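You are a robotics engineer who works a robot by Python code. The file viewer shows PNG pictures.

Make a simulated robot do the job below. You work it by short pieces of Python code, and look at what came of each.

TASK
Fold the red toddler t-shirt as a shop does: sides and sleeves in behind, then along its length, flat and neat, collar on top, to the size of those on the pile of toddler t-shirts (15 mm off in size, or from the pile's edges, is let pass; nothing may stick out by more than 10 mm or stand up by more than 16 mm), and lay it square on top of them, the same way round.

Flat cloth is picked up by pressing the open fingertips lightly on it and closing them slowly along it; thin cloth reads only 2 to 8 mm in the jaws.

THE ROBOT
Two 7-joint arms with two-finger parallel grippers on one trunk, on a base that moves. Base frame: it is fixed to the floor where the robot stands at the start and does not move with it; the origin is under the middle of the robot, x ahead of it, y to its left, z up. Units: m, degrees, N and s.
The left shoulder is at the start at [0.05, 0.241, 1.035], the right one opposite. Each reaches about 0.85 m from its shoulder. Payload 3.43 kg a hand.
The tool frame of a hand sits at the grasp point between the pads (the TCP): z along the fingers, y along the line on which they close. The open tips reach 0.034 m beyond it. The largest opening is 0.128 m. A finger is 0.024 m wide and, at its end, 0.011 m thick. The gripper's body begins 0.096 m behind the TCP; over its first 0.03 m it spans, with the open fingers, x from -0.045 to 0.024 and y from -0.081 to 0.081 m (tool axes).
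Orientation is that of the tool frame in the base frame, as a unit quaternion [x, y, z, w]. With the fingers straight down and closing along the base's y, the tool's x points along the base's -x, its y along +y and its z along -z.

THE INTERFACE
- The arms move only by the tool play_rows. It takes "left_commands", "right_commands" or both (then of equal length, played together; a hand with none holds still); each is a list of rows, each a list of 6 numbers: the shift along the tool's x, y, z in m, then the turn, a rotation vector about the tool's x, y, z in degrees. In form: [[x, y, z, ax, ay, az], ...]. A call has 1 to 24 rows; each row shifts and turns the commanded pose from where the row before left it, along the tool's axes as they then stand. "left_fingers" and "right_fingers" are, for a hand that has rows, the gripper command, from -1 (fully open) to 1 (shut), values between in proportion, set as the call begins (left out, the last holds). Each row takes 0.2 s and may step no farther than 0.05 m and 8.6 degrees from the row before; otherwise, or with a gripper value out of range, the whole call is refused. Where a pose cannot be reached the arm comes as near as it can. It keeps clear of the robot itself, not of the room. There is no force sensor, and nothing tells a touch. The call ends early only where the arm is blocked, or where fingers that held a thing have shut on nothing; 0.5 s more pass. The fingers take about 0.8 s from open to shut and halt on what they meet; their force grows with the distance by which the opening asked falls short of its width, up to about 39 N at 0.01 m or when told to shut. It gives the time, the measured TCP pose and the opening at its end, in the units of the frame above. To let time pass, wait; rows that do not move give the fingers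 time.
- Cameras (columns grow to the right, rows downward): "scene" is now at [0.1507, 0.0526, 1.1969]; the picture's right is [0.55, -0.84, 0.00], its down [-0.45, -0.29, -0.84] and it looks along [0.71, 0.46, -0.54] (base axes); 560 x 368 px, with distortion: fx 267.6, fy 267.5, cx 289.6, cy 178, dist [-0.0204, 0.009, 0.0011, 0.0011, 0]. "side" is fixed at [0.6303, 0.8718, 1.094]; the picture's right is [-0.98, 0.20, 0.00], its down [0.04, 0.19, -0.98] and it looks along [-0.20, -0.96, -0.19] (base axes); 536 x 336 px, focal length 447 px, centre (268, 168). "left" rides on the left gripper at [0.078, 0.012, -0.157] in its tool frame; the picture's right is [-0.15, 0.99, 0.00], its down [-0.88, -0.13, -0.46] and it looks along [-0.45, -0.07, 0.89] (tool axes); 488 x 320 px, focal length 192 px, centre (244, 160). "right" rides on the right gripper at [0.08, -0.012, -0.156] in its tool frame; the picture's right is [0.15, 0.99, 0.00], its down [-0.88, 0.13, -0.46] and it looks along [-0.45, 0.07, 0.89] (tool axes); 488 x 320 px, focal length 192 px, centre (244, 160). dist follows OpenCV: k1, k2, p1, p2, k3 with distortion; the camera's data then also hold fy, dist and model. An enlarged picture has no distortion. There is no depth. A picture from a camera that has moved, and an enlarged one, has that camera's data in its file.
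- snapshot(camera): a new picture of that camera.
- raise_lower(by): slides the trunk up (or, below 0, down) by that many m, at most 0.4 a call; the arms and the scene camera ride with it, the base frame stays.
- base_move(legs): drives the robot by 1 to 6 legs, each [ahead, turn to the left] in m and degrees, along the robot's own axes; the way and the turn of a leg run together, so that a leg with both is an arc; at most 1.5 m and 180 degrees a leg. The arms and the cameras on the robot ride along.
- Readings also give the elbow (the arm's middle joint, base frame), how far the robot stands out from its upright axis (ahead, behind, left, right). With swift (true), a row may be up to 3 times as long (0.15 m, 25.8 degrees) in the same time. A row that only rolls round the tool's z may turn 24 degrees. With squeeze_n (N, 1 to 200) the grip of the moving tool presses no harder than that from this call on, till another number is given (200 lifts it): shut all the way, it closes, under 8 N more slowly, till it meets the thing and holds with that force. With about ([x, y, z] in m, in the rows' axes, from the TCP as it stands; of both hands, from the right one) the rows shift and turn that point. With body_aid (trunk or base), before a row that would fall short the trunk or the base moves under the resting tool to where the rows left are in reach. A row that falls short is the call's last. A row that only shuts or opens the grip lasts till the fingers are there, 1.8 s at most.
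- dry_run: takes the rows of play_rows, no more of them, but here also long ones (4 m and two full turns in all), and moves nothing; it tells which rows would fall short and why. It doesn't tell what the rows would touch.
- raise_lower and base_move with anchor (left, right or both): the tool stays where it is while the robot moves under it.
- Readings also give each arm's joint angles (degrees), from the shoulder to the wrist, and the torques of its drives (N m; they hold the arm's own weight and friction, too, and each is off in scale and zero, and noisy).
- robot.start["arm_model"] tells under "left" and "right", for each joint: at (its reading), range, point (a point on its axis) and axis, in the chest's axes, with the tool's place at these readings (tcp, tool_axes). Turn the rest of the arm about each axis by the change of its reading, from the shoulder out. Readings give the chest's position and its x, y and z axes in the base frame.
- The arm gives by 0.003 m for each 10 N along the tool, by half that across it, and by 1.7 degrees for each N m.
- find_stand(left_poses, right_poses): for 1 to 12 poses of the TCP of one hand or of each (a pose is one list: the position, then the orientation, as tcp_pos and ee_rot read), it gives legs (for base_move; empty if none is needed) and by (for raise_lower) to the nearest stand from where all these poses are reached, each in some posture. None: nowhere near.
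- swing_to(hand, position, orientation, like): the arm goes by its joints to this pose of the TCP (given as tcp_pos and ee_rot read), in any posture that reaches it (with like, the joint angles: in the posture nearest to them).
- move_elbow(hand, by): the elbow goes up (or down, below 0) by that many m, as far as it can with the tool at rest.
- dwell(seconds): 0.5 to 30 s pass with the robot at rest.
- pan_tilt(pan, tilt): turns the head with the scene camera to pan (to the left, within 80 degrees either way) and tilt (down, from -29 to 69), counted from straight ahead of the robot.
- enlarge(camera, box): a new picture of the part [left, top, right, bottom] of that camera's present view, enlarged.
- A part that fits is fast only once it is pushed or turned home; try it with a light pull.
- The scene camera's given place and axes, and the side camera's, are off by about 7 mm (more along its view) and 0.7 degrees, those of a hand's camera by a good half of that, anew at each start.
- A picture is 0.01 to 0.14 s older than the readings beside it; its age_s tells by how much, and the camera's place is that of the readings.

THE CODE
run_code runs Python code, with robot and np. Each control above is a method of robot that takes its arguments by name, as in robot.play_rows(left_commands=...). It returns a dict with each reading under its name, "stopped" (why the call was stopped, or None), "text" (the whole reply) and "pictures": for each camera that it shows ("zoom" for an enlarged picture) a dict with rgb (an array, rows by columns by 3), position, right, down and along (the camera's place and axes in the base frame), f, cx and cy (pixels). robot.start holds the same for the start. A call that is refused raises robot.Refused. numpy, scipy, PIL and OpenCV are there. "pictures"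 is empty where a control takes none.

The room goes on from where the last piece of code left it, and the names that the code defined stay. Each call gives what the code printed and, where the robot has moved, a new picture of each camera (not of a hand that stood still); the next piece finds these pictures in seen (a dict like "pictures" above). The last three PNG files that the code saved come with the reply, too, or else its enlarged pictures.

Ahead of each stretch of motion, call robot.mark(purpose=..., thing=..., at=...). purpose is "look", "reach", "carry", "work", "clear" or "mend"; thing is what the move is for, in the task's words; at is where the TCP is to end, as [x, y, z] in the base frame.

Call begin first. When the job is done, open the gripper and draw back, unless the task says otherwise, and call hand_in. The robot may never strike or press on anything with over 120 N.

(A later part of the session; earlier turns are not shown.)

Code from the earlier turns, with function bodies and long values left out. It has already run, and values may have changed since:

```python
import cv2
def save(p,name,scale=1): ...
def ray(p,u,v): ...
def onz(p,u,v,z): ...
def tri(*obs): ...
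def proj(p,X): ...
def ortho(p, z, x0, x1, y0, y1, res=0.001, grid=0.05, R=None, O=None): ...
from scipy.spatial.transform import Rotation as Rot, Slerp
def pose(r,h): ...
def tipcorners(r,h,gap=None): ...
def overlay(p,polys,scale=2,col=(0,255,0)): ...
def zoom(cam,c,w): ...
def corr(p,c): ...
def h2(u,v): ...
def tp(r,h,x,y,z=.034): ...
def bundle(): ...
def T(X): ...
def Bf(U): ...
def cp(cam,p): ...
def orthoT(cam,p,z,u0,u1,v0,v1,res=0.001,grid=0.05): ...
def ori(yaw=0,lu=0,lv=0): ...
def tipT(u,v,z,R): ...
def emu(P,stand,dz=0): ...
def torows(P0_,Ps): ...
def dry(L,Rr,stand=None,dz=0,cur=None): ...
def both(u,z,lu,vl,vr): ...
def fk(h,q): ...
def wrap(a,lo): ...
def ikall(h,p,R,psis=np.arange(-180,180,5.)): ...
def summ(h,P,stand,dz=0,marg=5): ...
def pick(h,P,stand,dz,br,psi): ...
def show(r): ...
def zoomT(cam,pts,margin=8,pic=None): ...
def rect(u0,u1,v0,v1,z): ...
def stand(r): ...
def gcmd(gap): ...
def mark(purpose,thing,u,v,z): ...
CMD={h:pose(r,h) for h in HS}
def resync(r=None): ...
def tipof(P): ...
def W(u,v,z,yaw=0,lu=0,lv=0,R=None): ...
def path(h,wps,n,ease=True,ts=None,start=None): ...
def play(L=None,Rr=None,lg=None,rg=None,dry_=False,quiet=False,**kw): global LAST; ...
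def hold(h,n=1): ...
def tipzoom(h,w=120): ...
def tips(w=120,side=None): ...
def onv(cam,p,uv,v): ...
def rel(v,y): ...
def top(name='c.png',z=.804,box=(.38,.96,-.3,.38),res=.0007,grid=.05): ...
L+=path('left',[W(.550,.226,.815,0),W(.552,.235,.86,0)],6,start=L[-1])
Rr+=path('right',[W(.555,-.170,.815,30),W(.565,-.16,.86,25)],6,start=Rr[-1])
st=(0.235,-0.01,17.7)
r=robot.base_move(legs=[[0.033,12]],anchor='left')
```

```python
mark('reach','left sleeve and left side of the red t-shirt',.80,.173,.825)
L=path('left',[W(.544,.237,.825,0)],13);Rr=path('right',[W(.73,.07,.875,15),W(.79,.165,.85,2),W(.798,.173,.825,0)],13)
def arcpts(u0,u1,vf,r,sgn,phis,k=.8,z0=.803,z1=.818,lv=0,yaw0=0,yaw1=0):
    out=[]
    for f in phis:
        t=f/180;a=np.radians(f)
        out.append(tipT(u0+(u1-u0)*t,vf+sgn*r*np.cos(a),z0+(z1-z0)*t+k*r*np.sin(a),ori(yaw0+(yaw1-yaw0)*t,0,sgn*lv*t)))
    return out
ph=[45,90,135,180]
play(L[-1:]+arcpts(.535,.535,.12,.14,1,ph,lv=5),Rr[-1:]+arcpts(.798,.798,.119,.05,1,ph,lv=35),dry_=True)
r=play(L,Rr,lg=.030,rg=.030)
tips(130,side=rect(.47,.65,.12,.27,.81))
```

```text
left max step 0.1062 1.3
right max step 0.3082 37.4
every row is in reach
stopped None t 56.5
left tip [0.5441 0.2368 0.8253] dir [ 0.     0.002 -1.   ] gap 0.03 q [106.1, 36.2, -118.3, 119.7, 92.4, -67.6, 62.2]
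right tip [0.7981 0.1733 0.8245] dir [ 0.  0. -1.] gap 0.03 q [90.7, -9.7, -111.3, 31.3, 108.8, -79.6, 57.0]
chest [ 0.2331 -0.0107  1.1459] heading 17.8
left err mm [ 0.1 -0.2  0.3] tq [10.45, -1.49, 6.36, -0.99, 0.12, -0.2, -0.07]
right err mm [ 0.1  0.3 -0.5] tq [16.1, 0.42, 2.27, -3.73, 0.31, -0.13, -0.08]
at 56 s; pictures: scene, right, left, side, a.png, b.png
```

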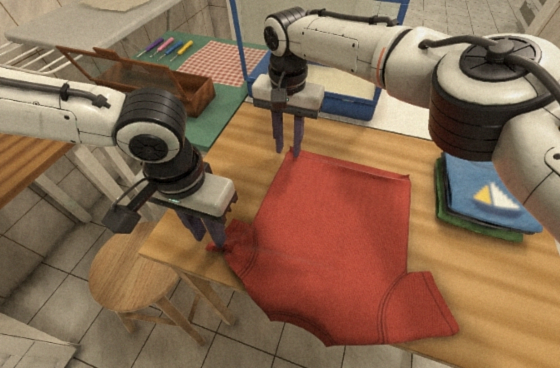

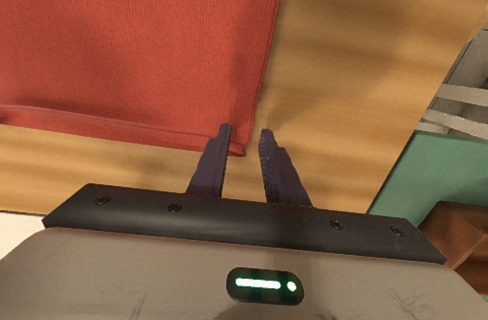

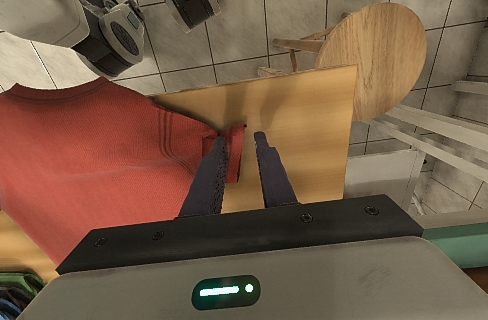

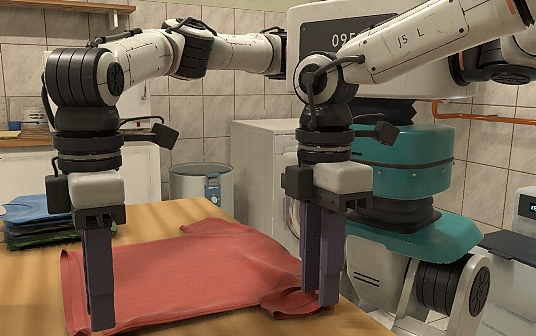

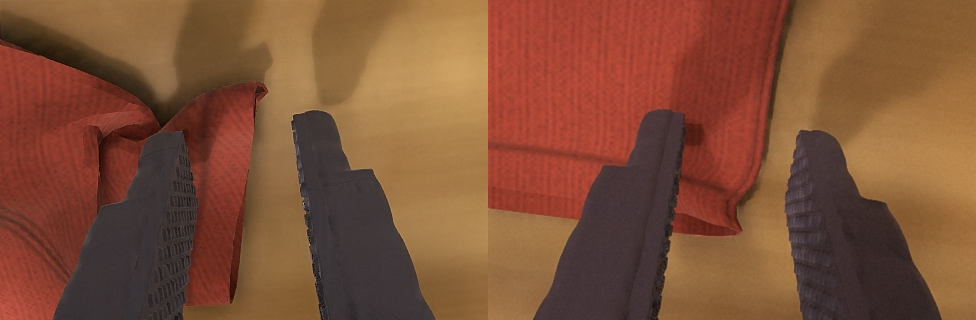

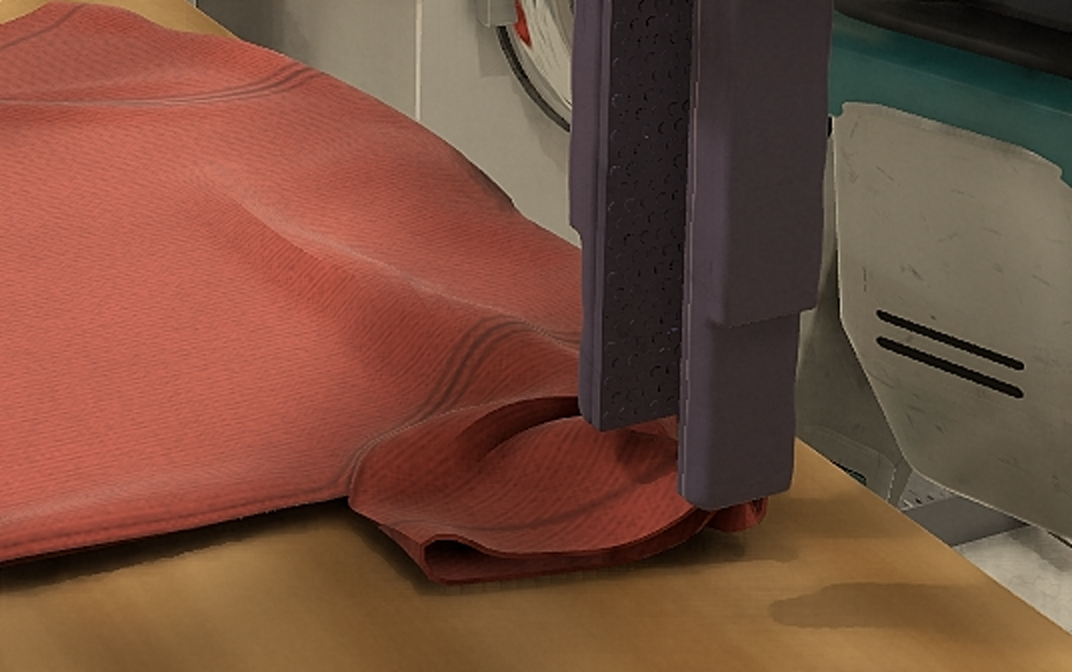

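```python
zl=tipzoom('left',130);zr=tipzoom('right',130)
def ortho_with(cam,p,z,box,res=.0002,polys=()):
    im=orthoT(cam,p,z,*box,res=res,grid=.01)
    for P in polys:
        P=np.array(P);uv=np.stack([(box[3]-P[:,1])/res,(box[1]-P[:,0])/res],1)
        cv2.polylines(im,[np.round(uv).astype(np.int32)],True,(0,255,0),1,cv2.LINE_AA)
    return im
def foot(u,v,yaw,gap):
    R=ori(yaw);return [np.array([u,v,0])+R.apply([[-.012,s_*gap/2,0],[.012,s_*gap/2,0],[.012,s_*(gap/2+.011),0],[-.012,s_*(gap/2+.011),0]]) for s_ in(-1,1)]
save(np.hstack([ortho_with('left',zl,.809,(.50,.62,.17,.28),polys=foot(.553,.232,-10,.03)),ortho_with('right',zr,.806,(.74,.86,.12,.23),polys=foot(.798,.173,0,.03))]),'a.png')
```

```text
at 56 s; pictures: a.png
```

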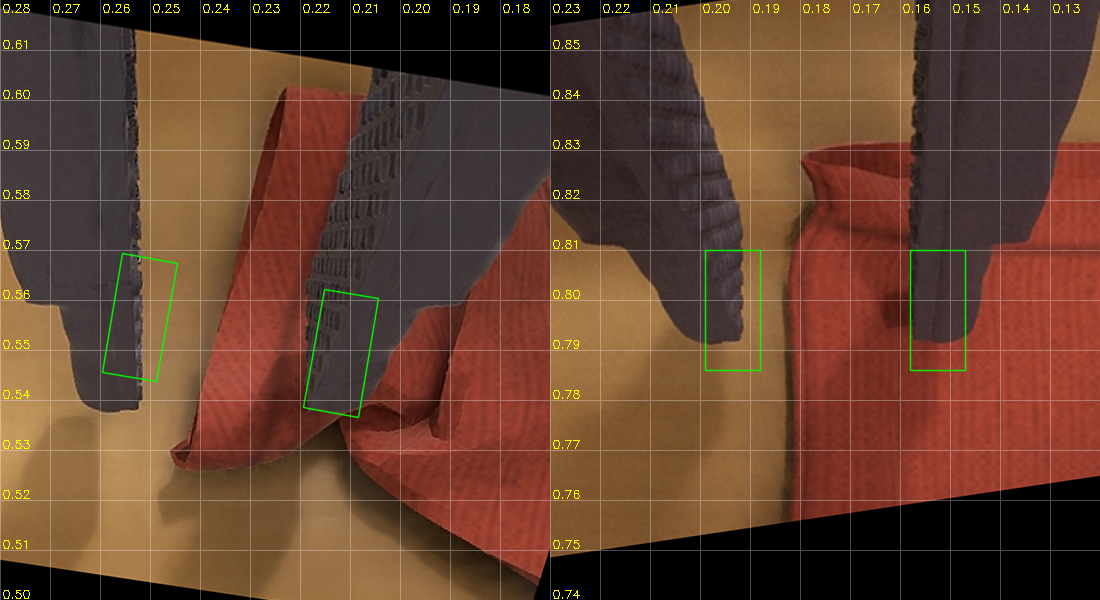

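```python
mark('work','pinch the left sleeve and left side of the red t-shirt',.798,.162,.8005)
r=play(path('left',[W(.555,.230,.812,-14),W(.555,.230,.801,-14)],5),path('right',[W(.798,.173,.8003,0)],5))
t0=r['time_s']
r=play(hold('left',6),path('right',[W(.798,.162,.8003,0)],6,ease=False),lg=0,rg=0,squeeze_n=7)
tips(130,side=rect(.47,.82,.12,.27,.81))
```

```text
stopped None t 57.8
left tip [0.5553 0.2295 0.8041] dir [-0.001 -0.002 -1.   ] gap 0.03 q [103.1, 33.1, -119.3, 116.1, 90.7, -65.5, 47.9]
right tip [0.7981 0.1733 0.8026] dir [ 0.002 -0.    -1.   ] gap 0.03 q [87.8, -10.8, -111.4, 28.7, 107.5, -78.2, 56.0]
chest [ 0.2323 -0.0109  1.1462] heading 17.8
left err mm [ 0.3 -0.5  3.1] tq [9.17, -1.56, 4.63, -1.15, -0.14, 0.15, -0.13]
right err mm [0.1 0.3 2.3] tq [13.51, 0.16, 0.96, -3.21, 0.18, -0.07, -0.07]
stopped None t 59.9
left tip [0.5551 0.2285 0.8042] dir [ 0.004 -0.007 -1.   ] gap 0.0024 q [103.1, 33.4, -119.2, 116.5, 90.4, -65.2, 48.1]
right tip [0.7981 0.162  0.8027] dir [-0.003 -0.006 -1.   ] gap 0.003 q [88.8, -7.6, -111.2, 34.0, 106.9, -77.7, 57.9]
chest [ 0.2325 -0.0112  1.1459] heading 17.8
left err mm [ 0.1 -1.5  3.2] tq [8.57, -0.17, 3.99, -0.86, -0.42, -0.49, -0.2]
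right err mm [0.1 0.  2.4] tq [14.44, 0.2, 1.82, -2.69, 0.27, 0.05, -0.05]
at 60 s; pictures: scene, right, left, side, a.png, b.png
```

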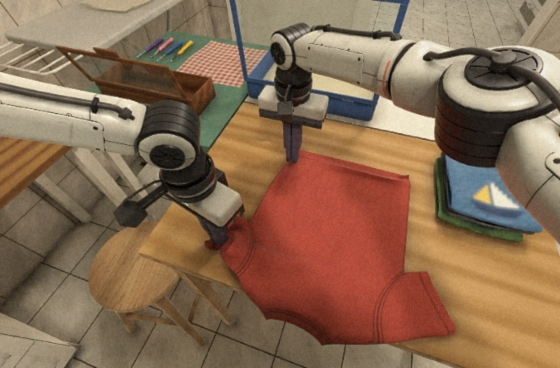

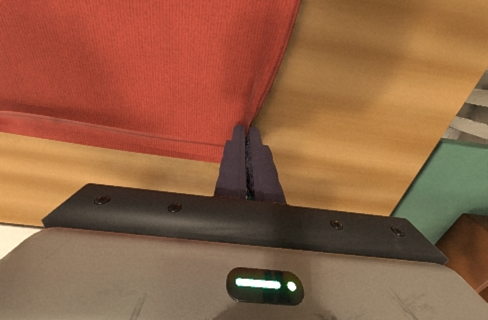

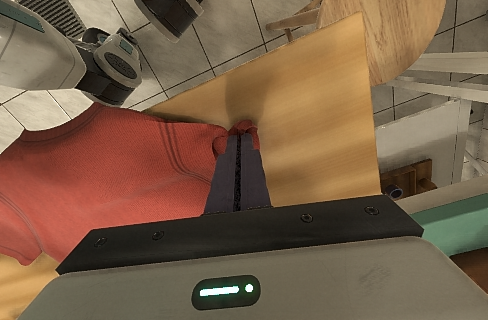

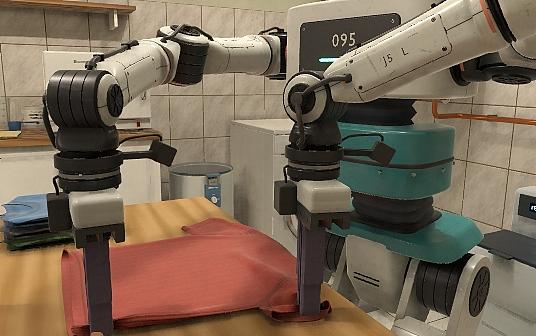

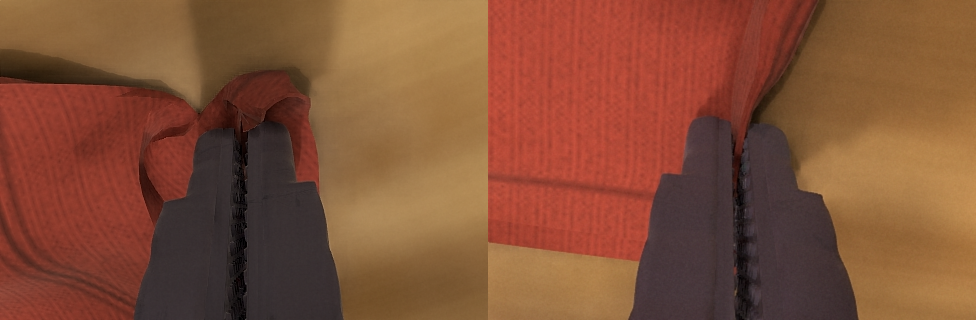

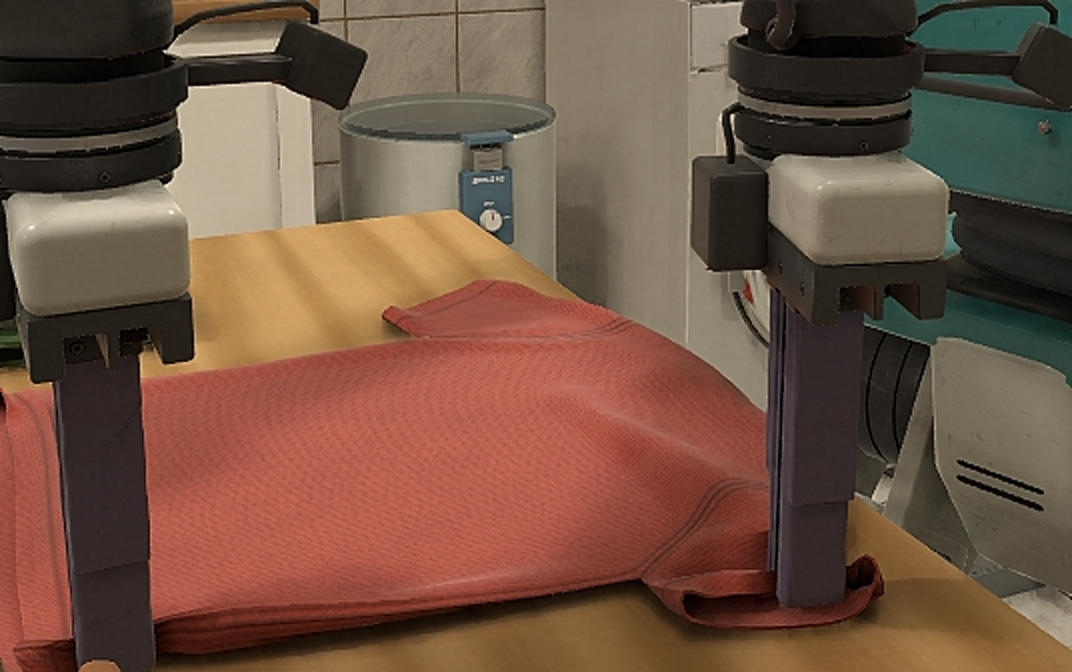

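```python
mark('work','fold the left side and sleeve of the red t-shirt in',.558,.252,.835)
r=play(path('left',[W(.555,.232,.817,-16),W(.558,.252,.836,-32)],7),path('right',[W(.798,.162,.815,0)],7),lg=0,rg=0,squeeze_n=20)
tips(170,side=rect(.47,.65,.12,.27,.81)+rect(.47,.65,.12,.27,.85));top(box=(.42,.90,-.24,.30))
```

```text
stopped None t 62.1
left tip [0.5582 0.2516 0.8365] dir [-0.001 -0.002 -1.   ] gap 0.0024 q [107.0, 37.7, -117.4, 116.7, 95.1, -69.1, 25.1]
right tip [0.7975 0.1623 0.8146] dir [-0.001  0.004 -1.   ] gap 0.0027 q [91.3, -6.6, -113.5, 36.9, 110.3, -77.0, 58.8]
chest [ 0.2331 -0.0107  1.1458] heading 17.8
left err mm [ 0.2 -0.4  0.5] tq [10.53, -1.96, 6.59, -1.04, -0.03, -0.31, -0.08]
right err mm [-0.5  0.3 -0.4] tq [15.77, 1.11, 2.57, -3.93, 0.18, -0.08, -0.09]
at 62 s; pictures: scene, right, left, side, a.png, b.png, c.png
```

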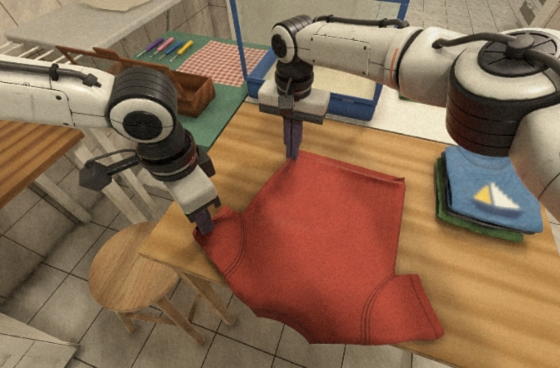

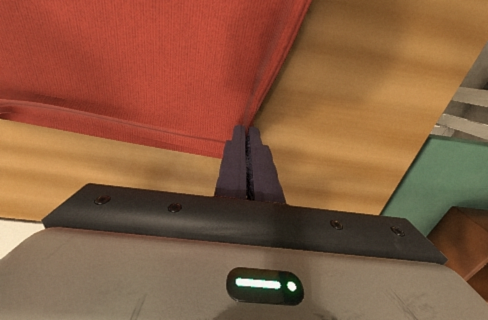

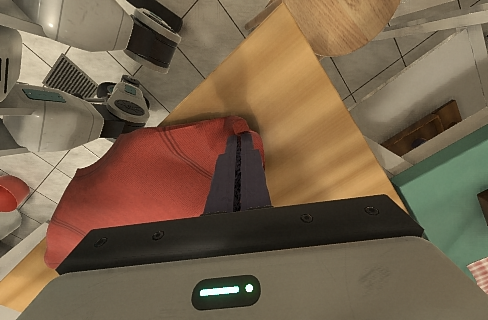

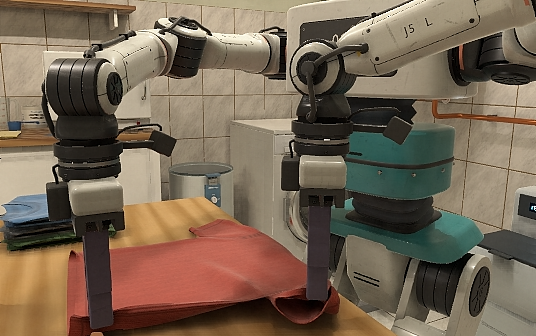

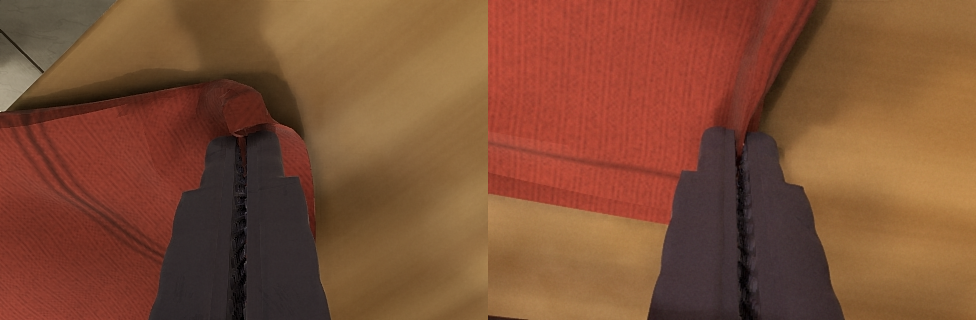

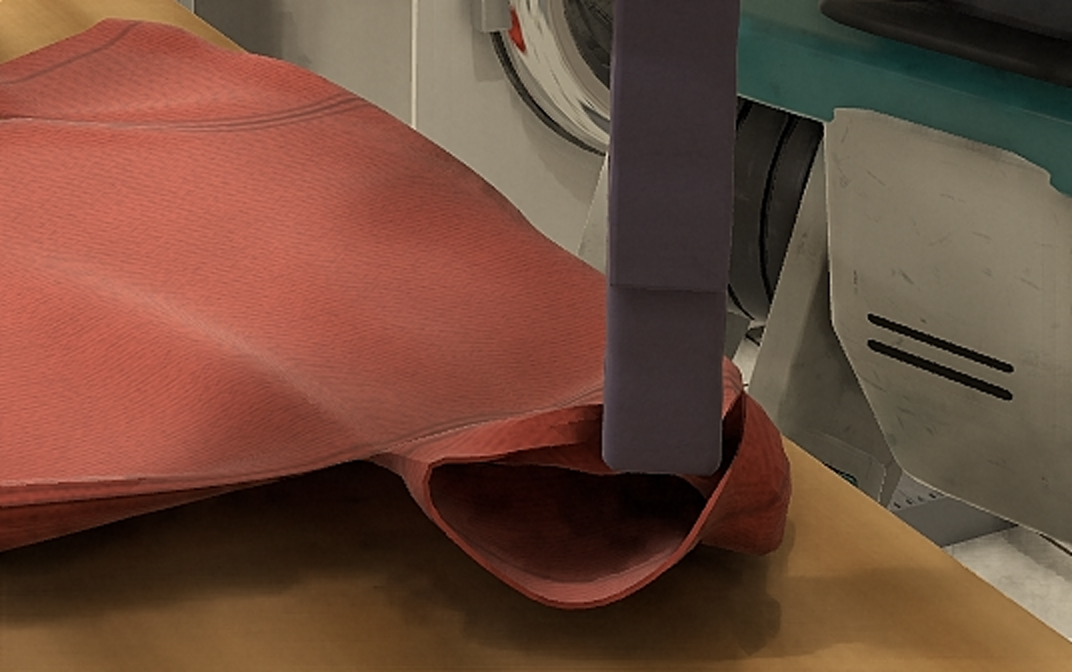

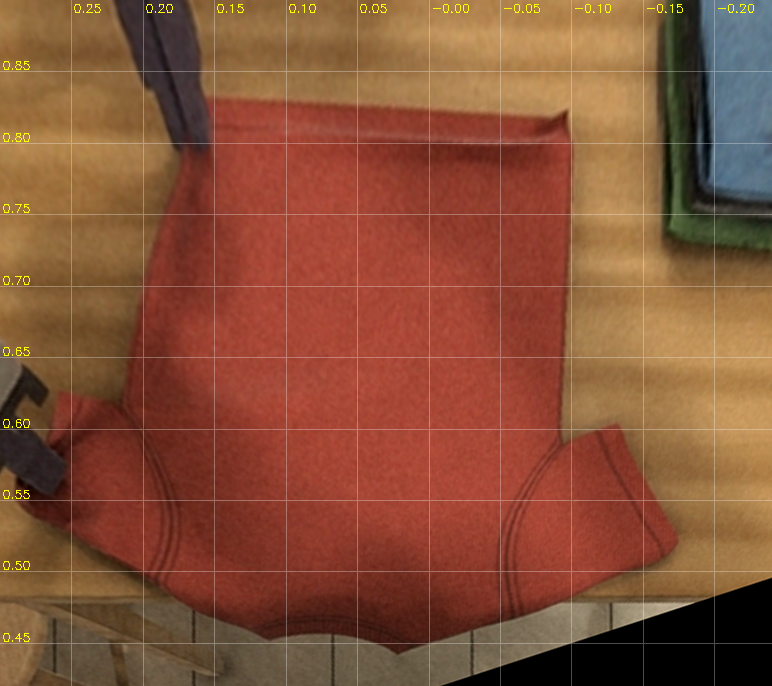

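```python
save(zoomT('scene',rect(.49,.63,.15,.29,.82),2),'a.png',2)
save(tipzoom('left',100),'b.png',2)
save(zoomT('right',rect(.5,.65,.14,.29,.82),2),'c.png',2)
```

```text
at 62 s; pictures: a.png, b.png, c.png
```

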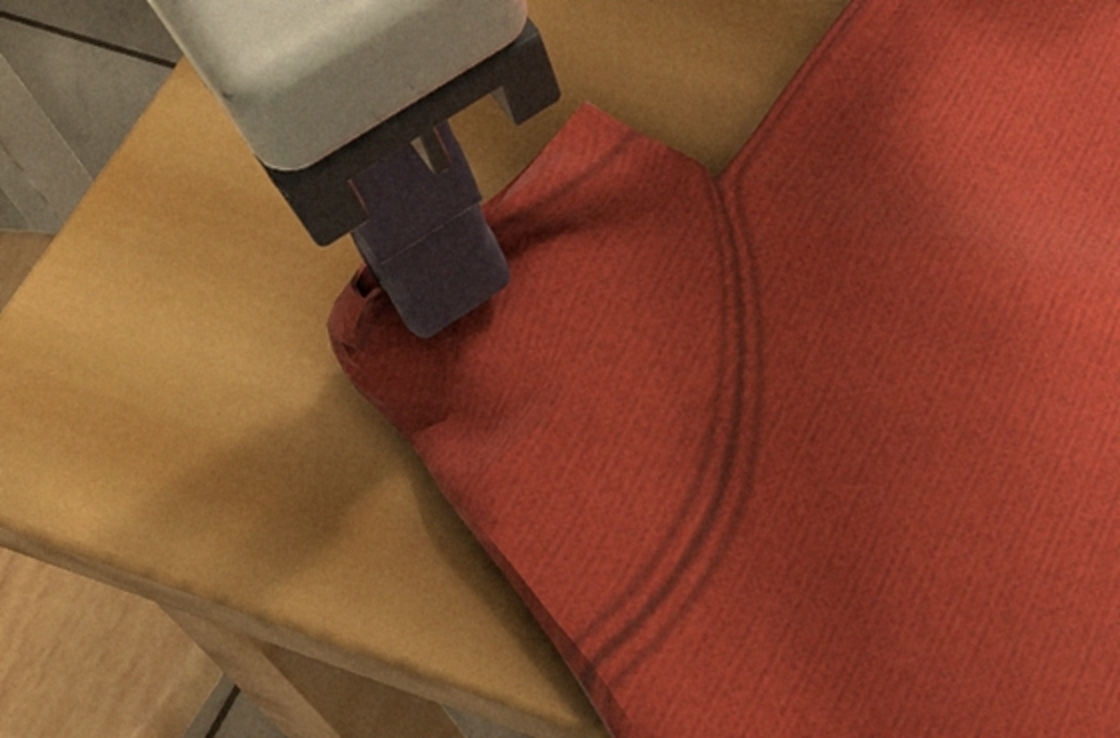

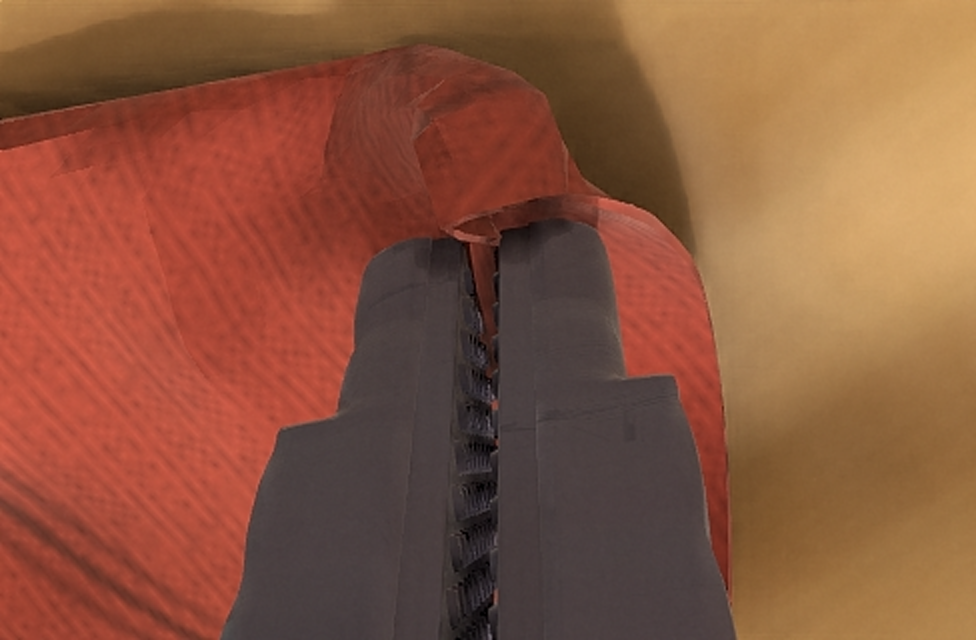

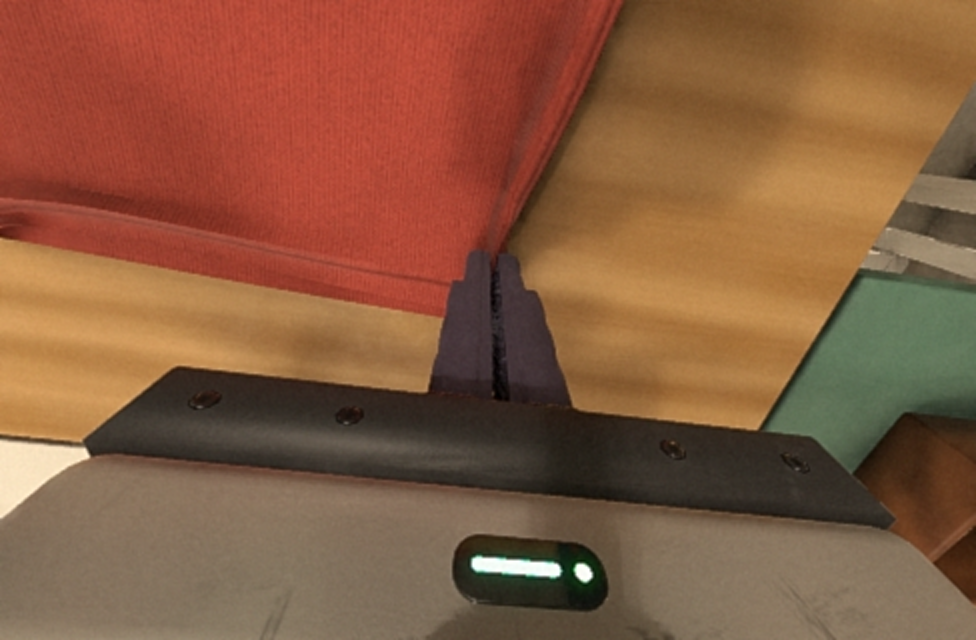

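```python
def foldpath(h,end,H,n,yaw1=0,lv1=0,lu1=0):
    p0,R0=tipof(CMD[h]);p1=np.array(end,float);sl=Slerp([0,1],Rot.concatenate([R0,ori(yaw1,lu1,lv1)]))
    t=np.arange(1,n+1)/n;t=t-0.6*np.sin(2*np.pi*t)/(2*np.pi);out=[]
    for x in t:
        w_=(1-np.cos(np.pi*x))/2;p=p0+(p1-p0)*w_;p[2]+=H*np.sin(np.pi*x)
        out.append(tipT(*p,sl(np.clip(x,0,1))))
    return out
mark('work','fold the left side and sleeve of the red t-shirt in',.546,.024,.824)
L=foldpath('left',(.546,.024,.824),.082,20,yaw1=25,lv1=8);Rr=foldpath('right',(.795,.096,.819),.026,20,yaw1=-2.5,lv1=35)
play(L,Rr,dry_=True)
```

```text
left max step 0.0289 4.6
right max step 0.0098 2.8
every row is in reach
at 62 s; pictures: scene, side
```

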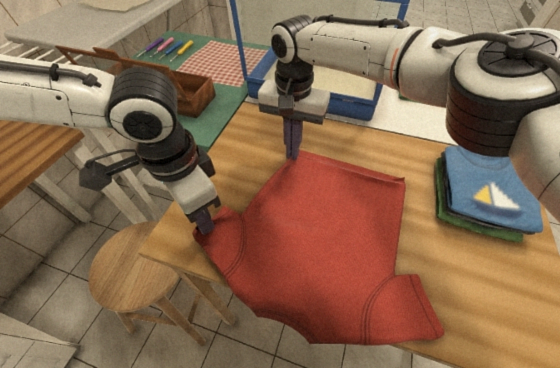

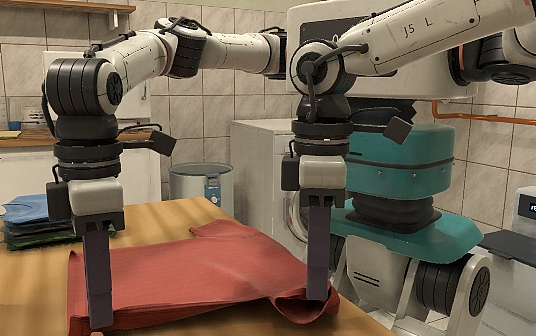

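```python
r=play(L,Rr)
tips(220,side=rect(.45,.85,-.05,.17,.81));top(box=(.42,.90,-.24,.30))
```

```text
stopped None t 66.6
left tip [0.5456 0.0237 0.8243] dir [ 0.002  0.14  -0.99 ] gap 0.0024 q [109.2, -12.0, -115.5, 99.7, 105.2, -67.0, 110.6]
right tip [0.7949 0.0964 0.8193] dir [-0.001  0.572 -0.82 ] gap 0.0027 q [85.7, 36.9, -103.9, 82.8, 110.0, -43.1, 55.3]
chest [ 0.2331 -0.0107  1.1514] heading 17.8
left err mm [-0.4 -0.3  0.3] tq [10.12, 2.94, 6.18, -1.74, 0.11, -0.3, -0.06]
right err mm [-0.1  0.4  0.3] tq [14.75, 0.85, 5.69, -1.4, 0.45, 0.44, 0.01]
at 69 s; pictures: scene, right, left, side, a.png, b.png, c.png
```

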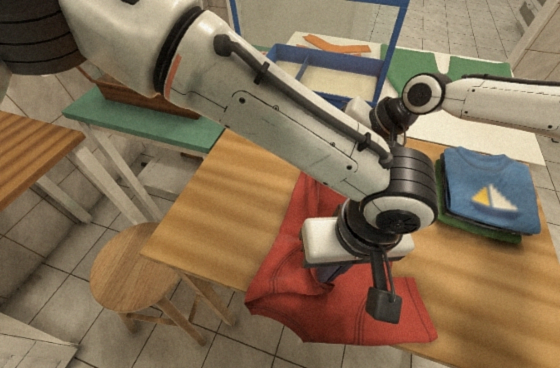

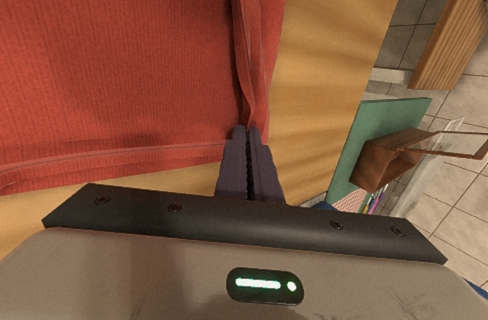

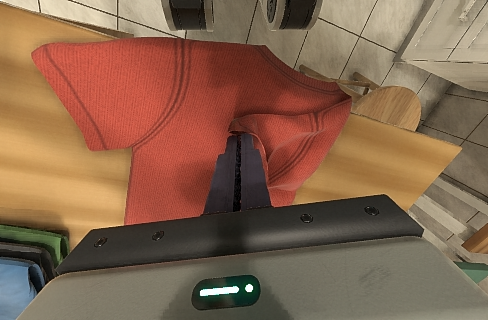

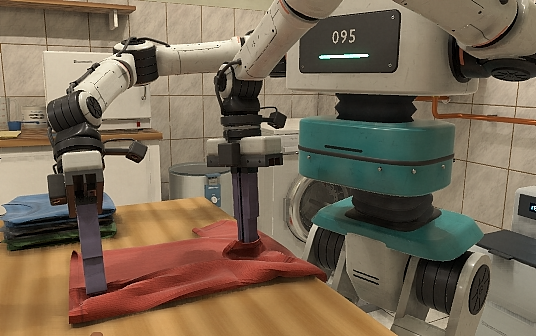

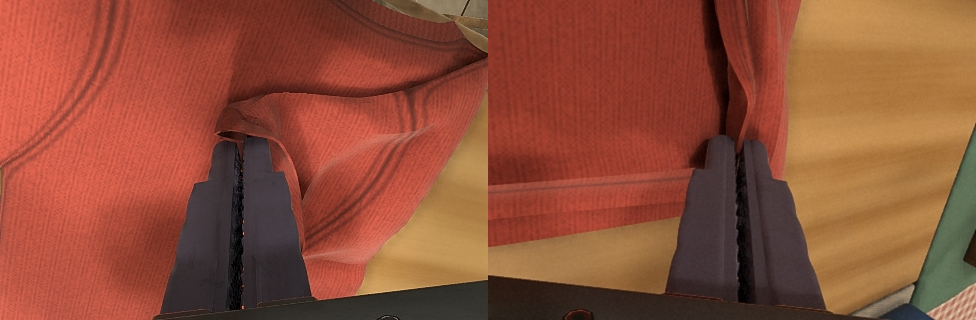

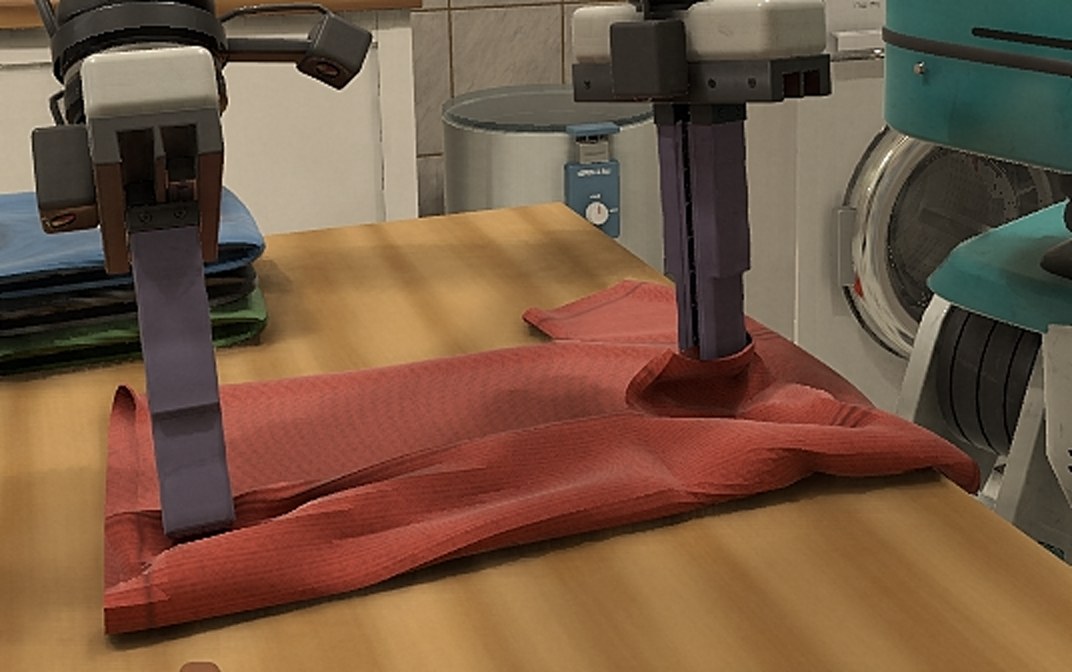

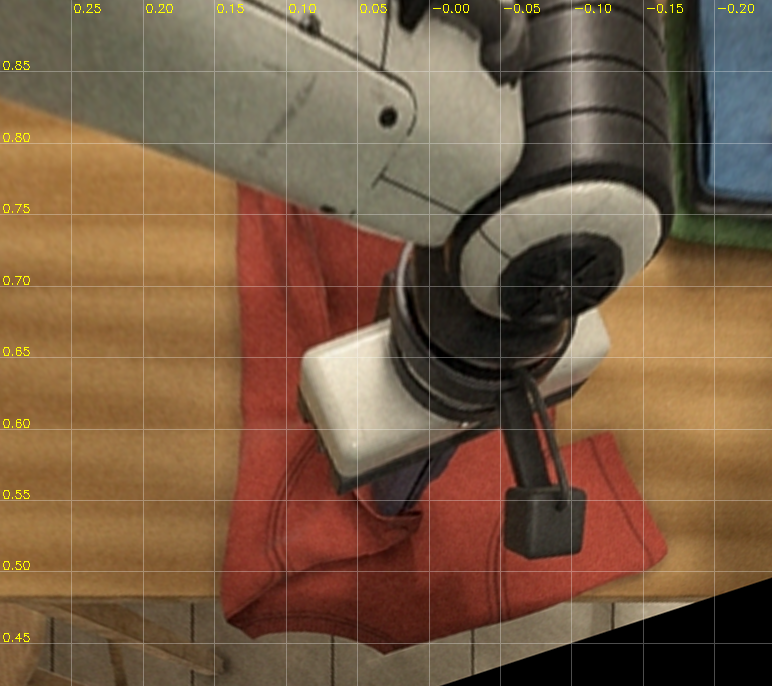

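```python
box=(.42,.86,-.20,.20)
pl=robot.snapshot(camera='left')['pictures']['left'];pr=robot.snapshot(camera='right')['pictures']['right']
zl=robot.enlarge(camera='left',box=[20,15,370,245])['pictures']['zoom'];zr=robot.enlarge(camera='right',box=[0,0,330,216])['pictures']['zoom']
save(np.hstack([orthoT('left',zl,.807,*box,res=.0006,grid=.02),orthoT('right',zr,.807,*box,res=.0006,grid=.02)]),'a.png')
save(zoomT('scene',rect(.44,.66,-.02,.16,.81),2),'b.png',2)
save(zoomT('side',rect(.45,.65,0,.15,.82),2),'c.png',2)
```

```text
at 75 s; pictures: a.png, b.png, c.png
```

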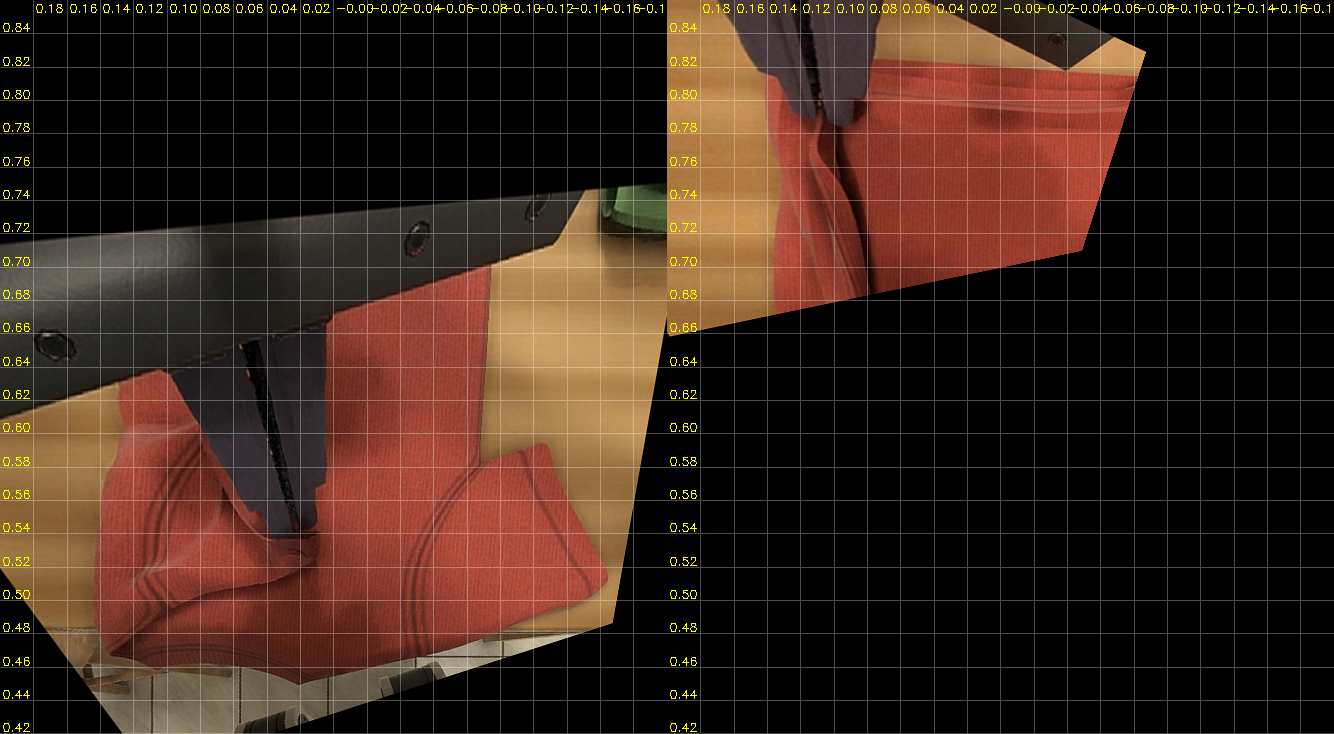

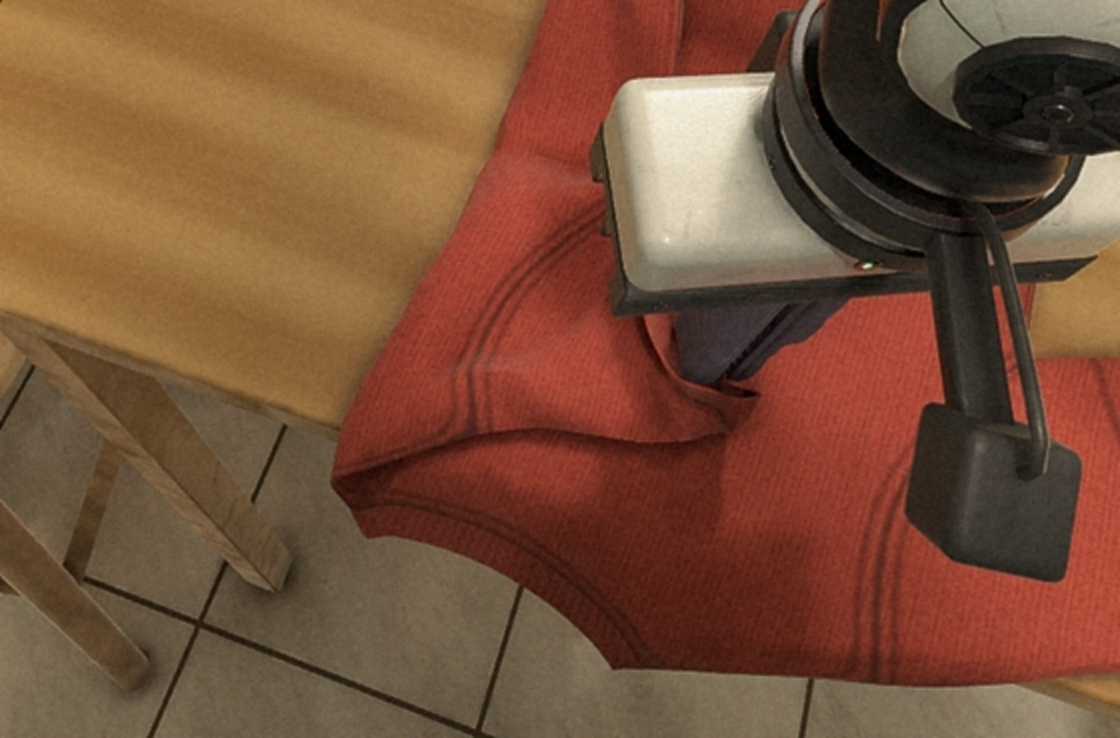

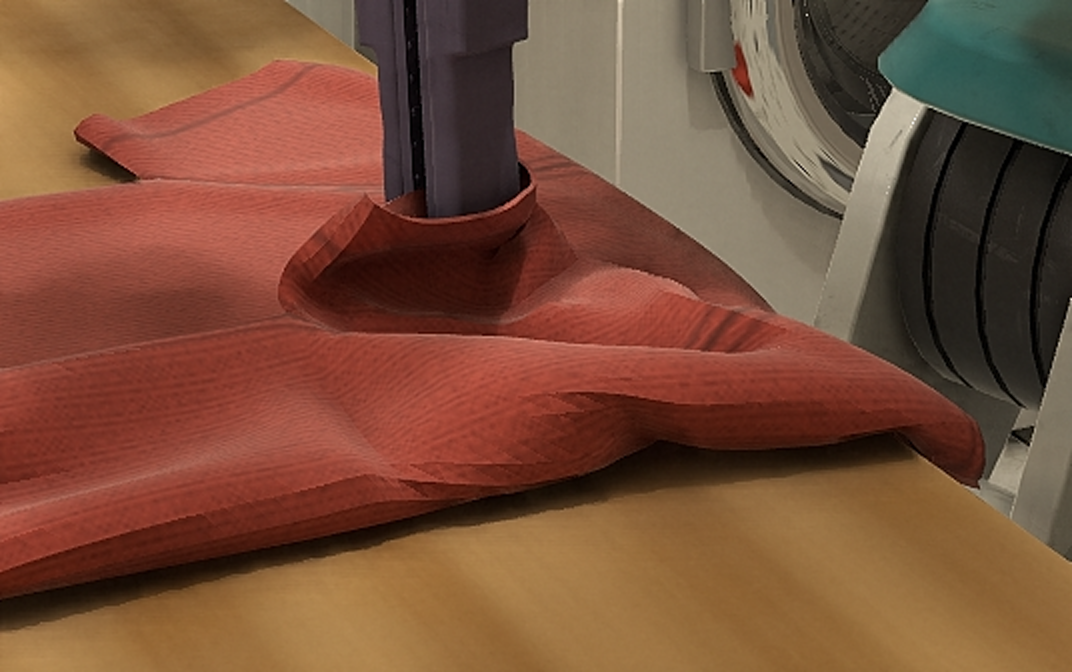

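```python
mark('mend','left fold of the red t-shirt',.547,.044,.83)
L=path('left',[W(.550,.075,.868,15,0,5),W(.555,.135,.893,0),W(.557,.178,.888,-8)],11)
Rr=path('right',[W(.798,.108,.828,-2.5,0,28),W(.799,.125,.833,-2.5,0,20)],11)
L+=path('left',[W(.555,.135,.885,2),W(.551,.085,.868,15,0,6),W(.547,.044,.832,25,0,12)],12,start=L[-1])
Rr+=path('right',[W(.799,.110,.830,-2.5,0,30),W(.799,.094,.820,-2.5,0,40)],12,start=Rr[-1])
play(L,Rr,dry_=True)
r=play(L,Rr)
zl=robot.enlarge(camera='left',box=[20,15,370,245])['pictures']['zoom'];zr=robot.enlarge(camera='right',box=[0,0,330,216])['pictures']['zoom']
save(np.hstack([orthoT('left',zl,.807,*box,res=.0006,grid=.02),orthoT('right',zr,.807,*box,res=.0006,grid=.02)]),'a.png')
save(zoomT('side',rect(.45,.85,-.05,.17,.81)),'b.png',2);top(box=(.42,.90,-.24,.30))
```

```text
left max step 0.0251 5.7
right max step 0.0059 2.7
every row is in reach
stopped None t 80.4
left tip [0.5469 0.0434 0.8315] dir [ 0.002  0.206 -0.979] gap 0.0024 q [111.1, -11.5, -114.8, 100.2, 106.7, -71.1, 109.8]
right tip [0.7995 0.0942 0.8197] dir [-0.006  0.642 -0.767] gap 0.0027 q [82.8, 39.9, -100.4, 82.8, 114.0, -41.7, 48.5]
chest [ 0.2332 -0.0106  1.1436] heading 17.8
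left err mm [-0.1 -0.6 -0.5] tq [10.23, 4.13, 5.95, -1.91, -0.03, -0.27, -0.03]
right err mm [ 0.5  0.2 -0.3] tq [14.65, 0.79, 5.62, -1.09, 0.46, 0.47, 0.02]
at 80 s; pictures: scene, right, left, side, a.png, b.png, c.png
```

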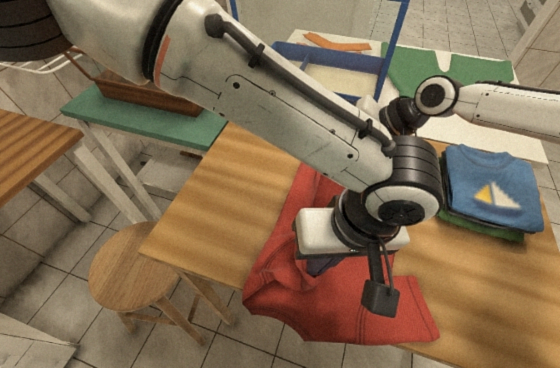

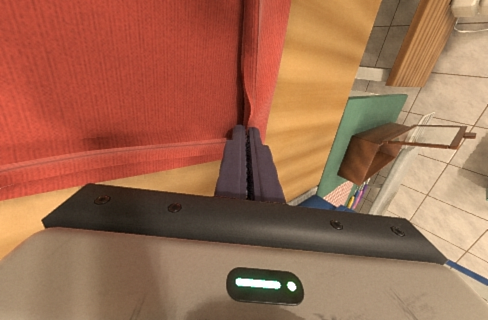

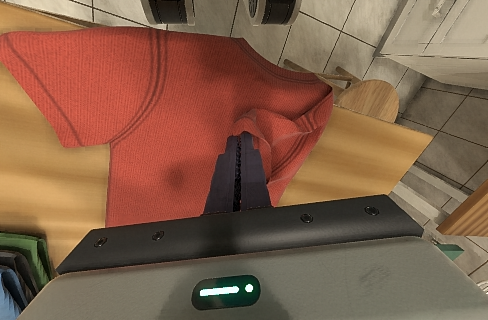

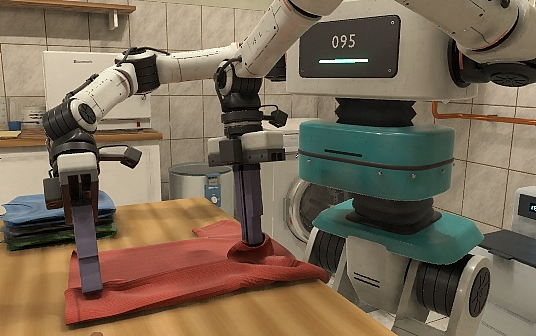

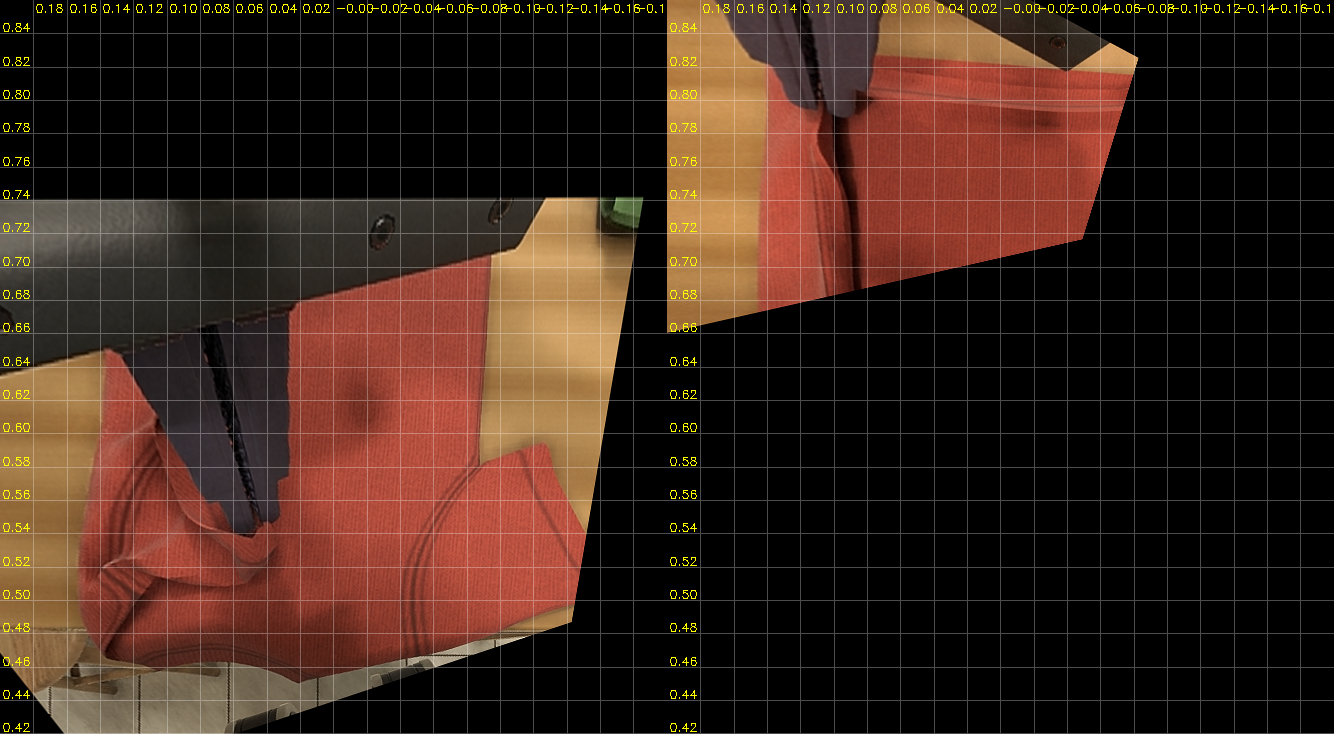

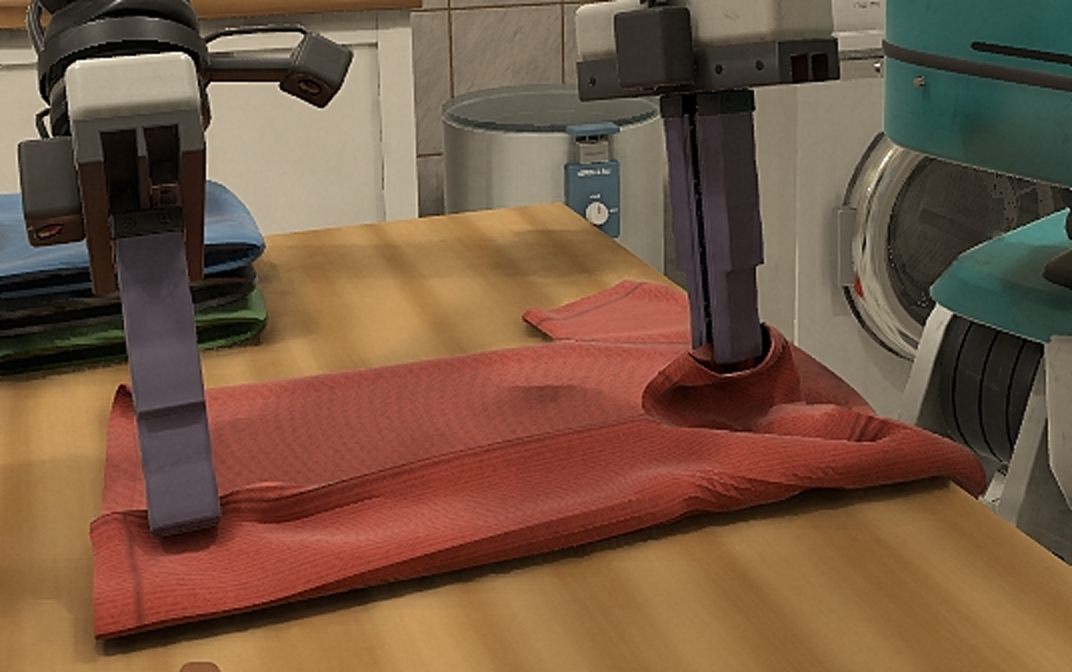

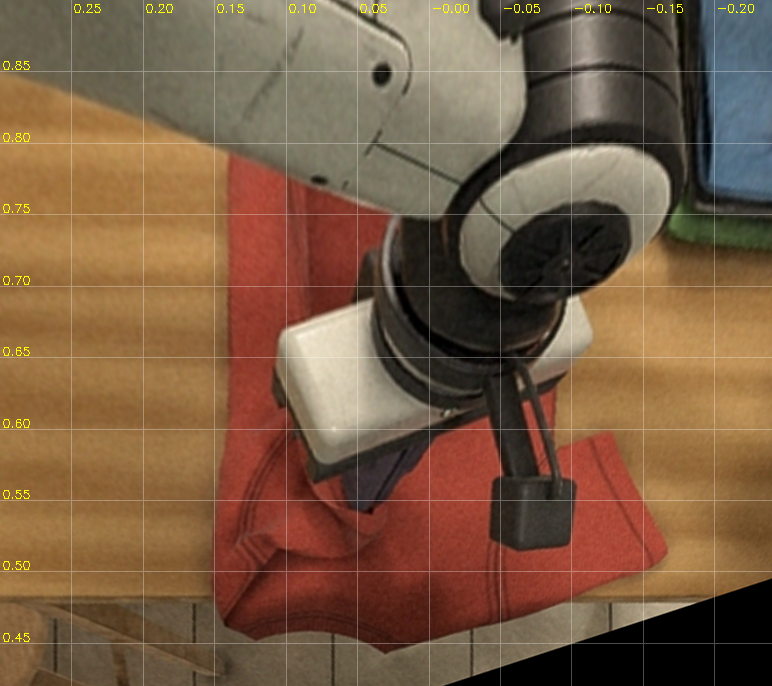

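```python
mark('mend','left fold of the red t-shirt',.562,.027,.826)
L=path('left',[W(.556,.034,.834,29,0,13),W(.562,.026,.826,33,0,14)],6)
r=play(L,None)
zl=robot.enlarge(camera='left',box=[120,40,370,204])['pictures']['zoom']
save(zl,'a.png',2)
save(zoomT('side',rect(.45,.65,0,.15,.82),2),'b.png',2);top(box=(.42,.90,-.24,.30))
```

```text
stopped None t 81.8
left tip [0.5619 0.0259 0.8259] dir [ 0.007  0.242 -0.97 ] gap 0.0027 q [107.1, -15.8, -113.8, 92.6, 105.1, -75.7, 116.4]
right tip [0.7996 0.0943 0.8198] dir [-0.006  0.642 -0.767] gap 0.0027 q [82.6, 39.8, -100.4, 82.6, 113.9, -41.5, 48.4]
chest [ 0.2331 -0.0107  1.1455] heading 17.8
left err mm [-0.1 -0.1 -0.1] tq [10.38, 3.03, 6.19, -1.76, -0.01, -0.33, -0.04]
right err mm [ 0.6  0.3 -0.2] tq [13.73, 0.7, 5.67, -1.24, 0.57, 0.48, -0.06]
at 82 s; pictures: scene, left, side, a.png, b.png, c.png
```

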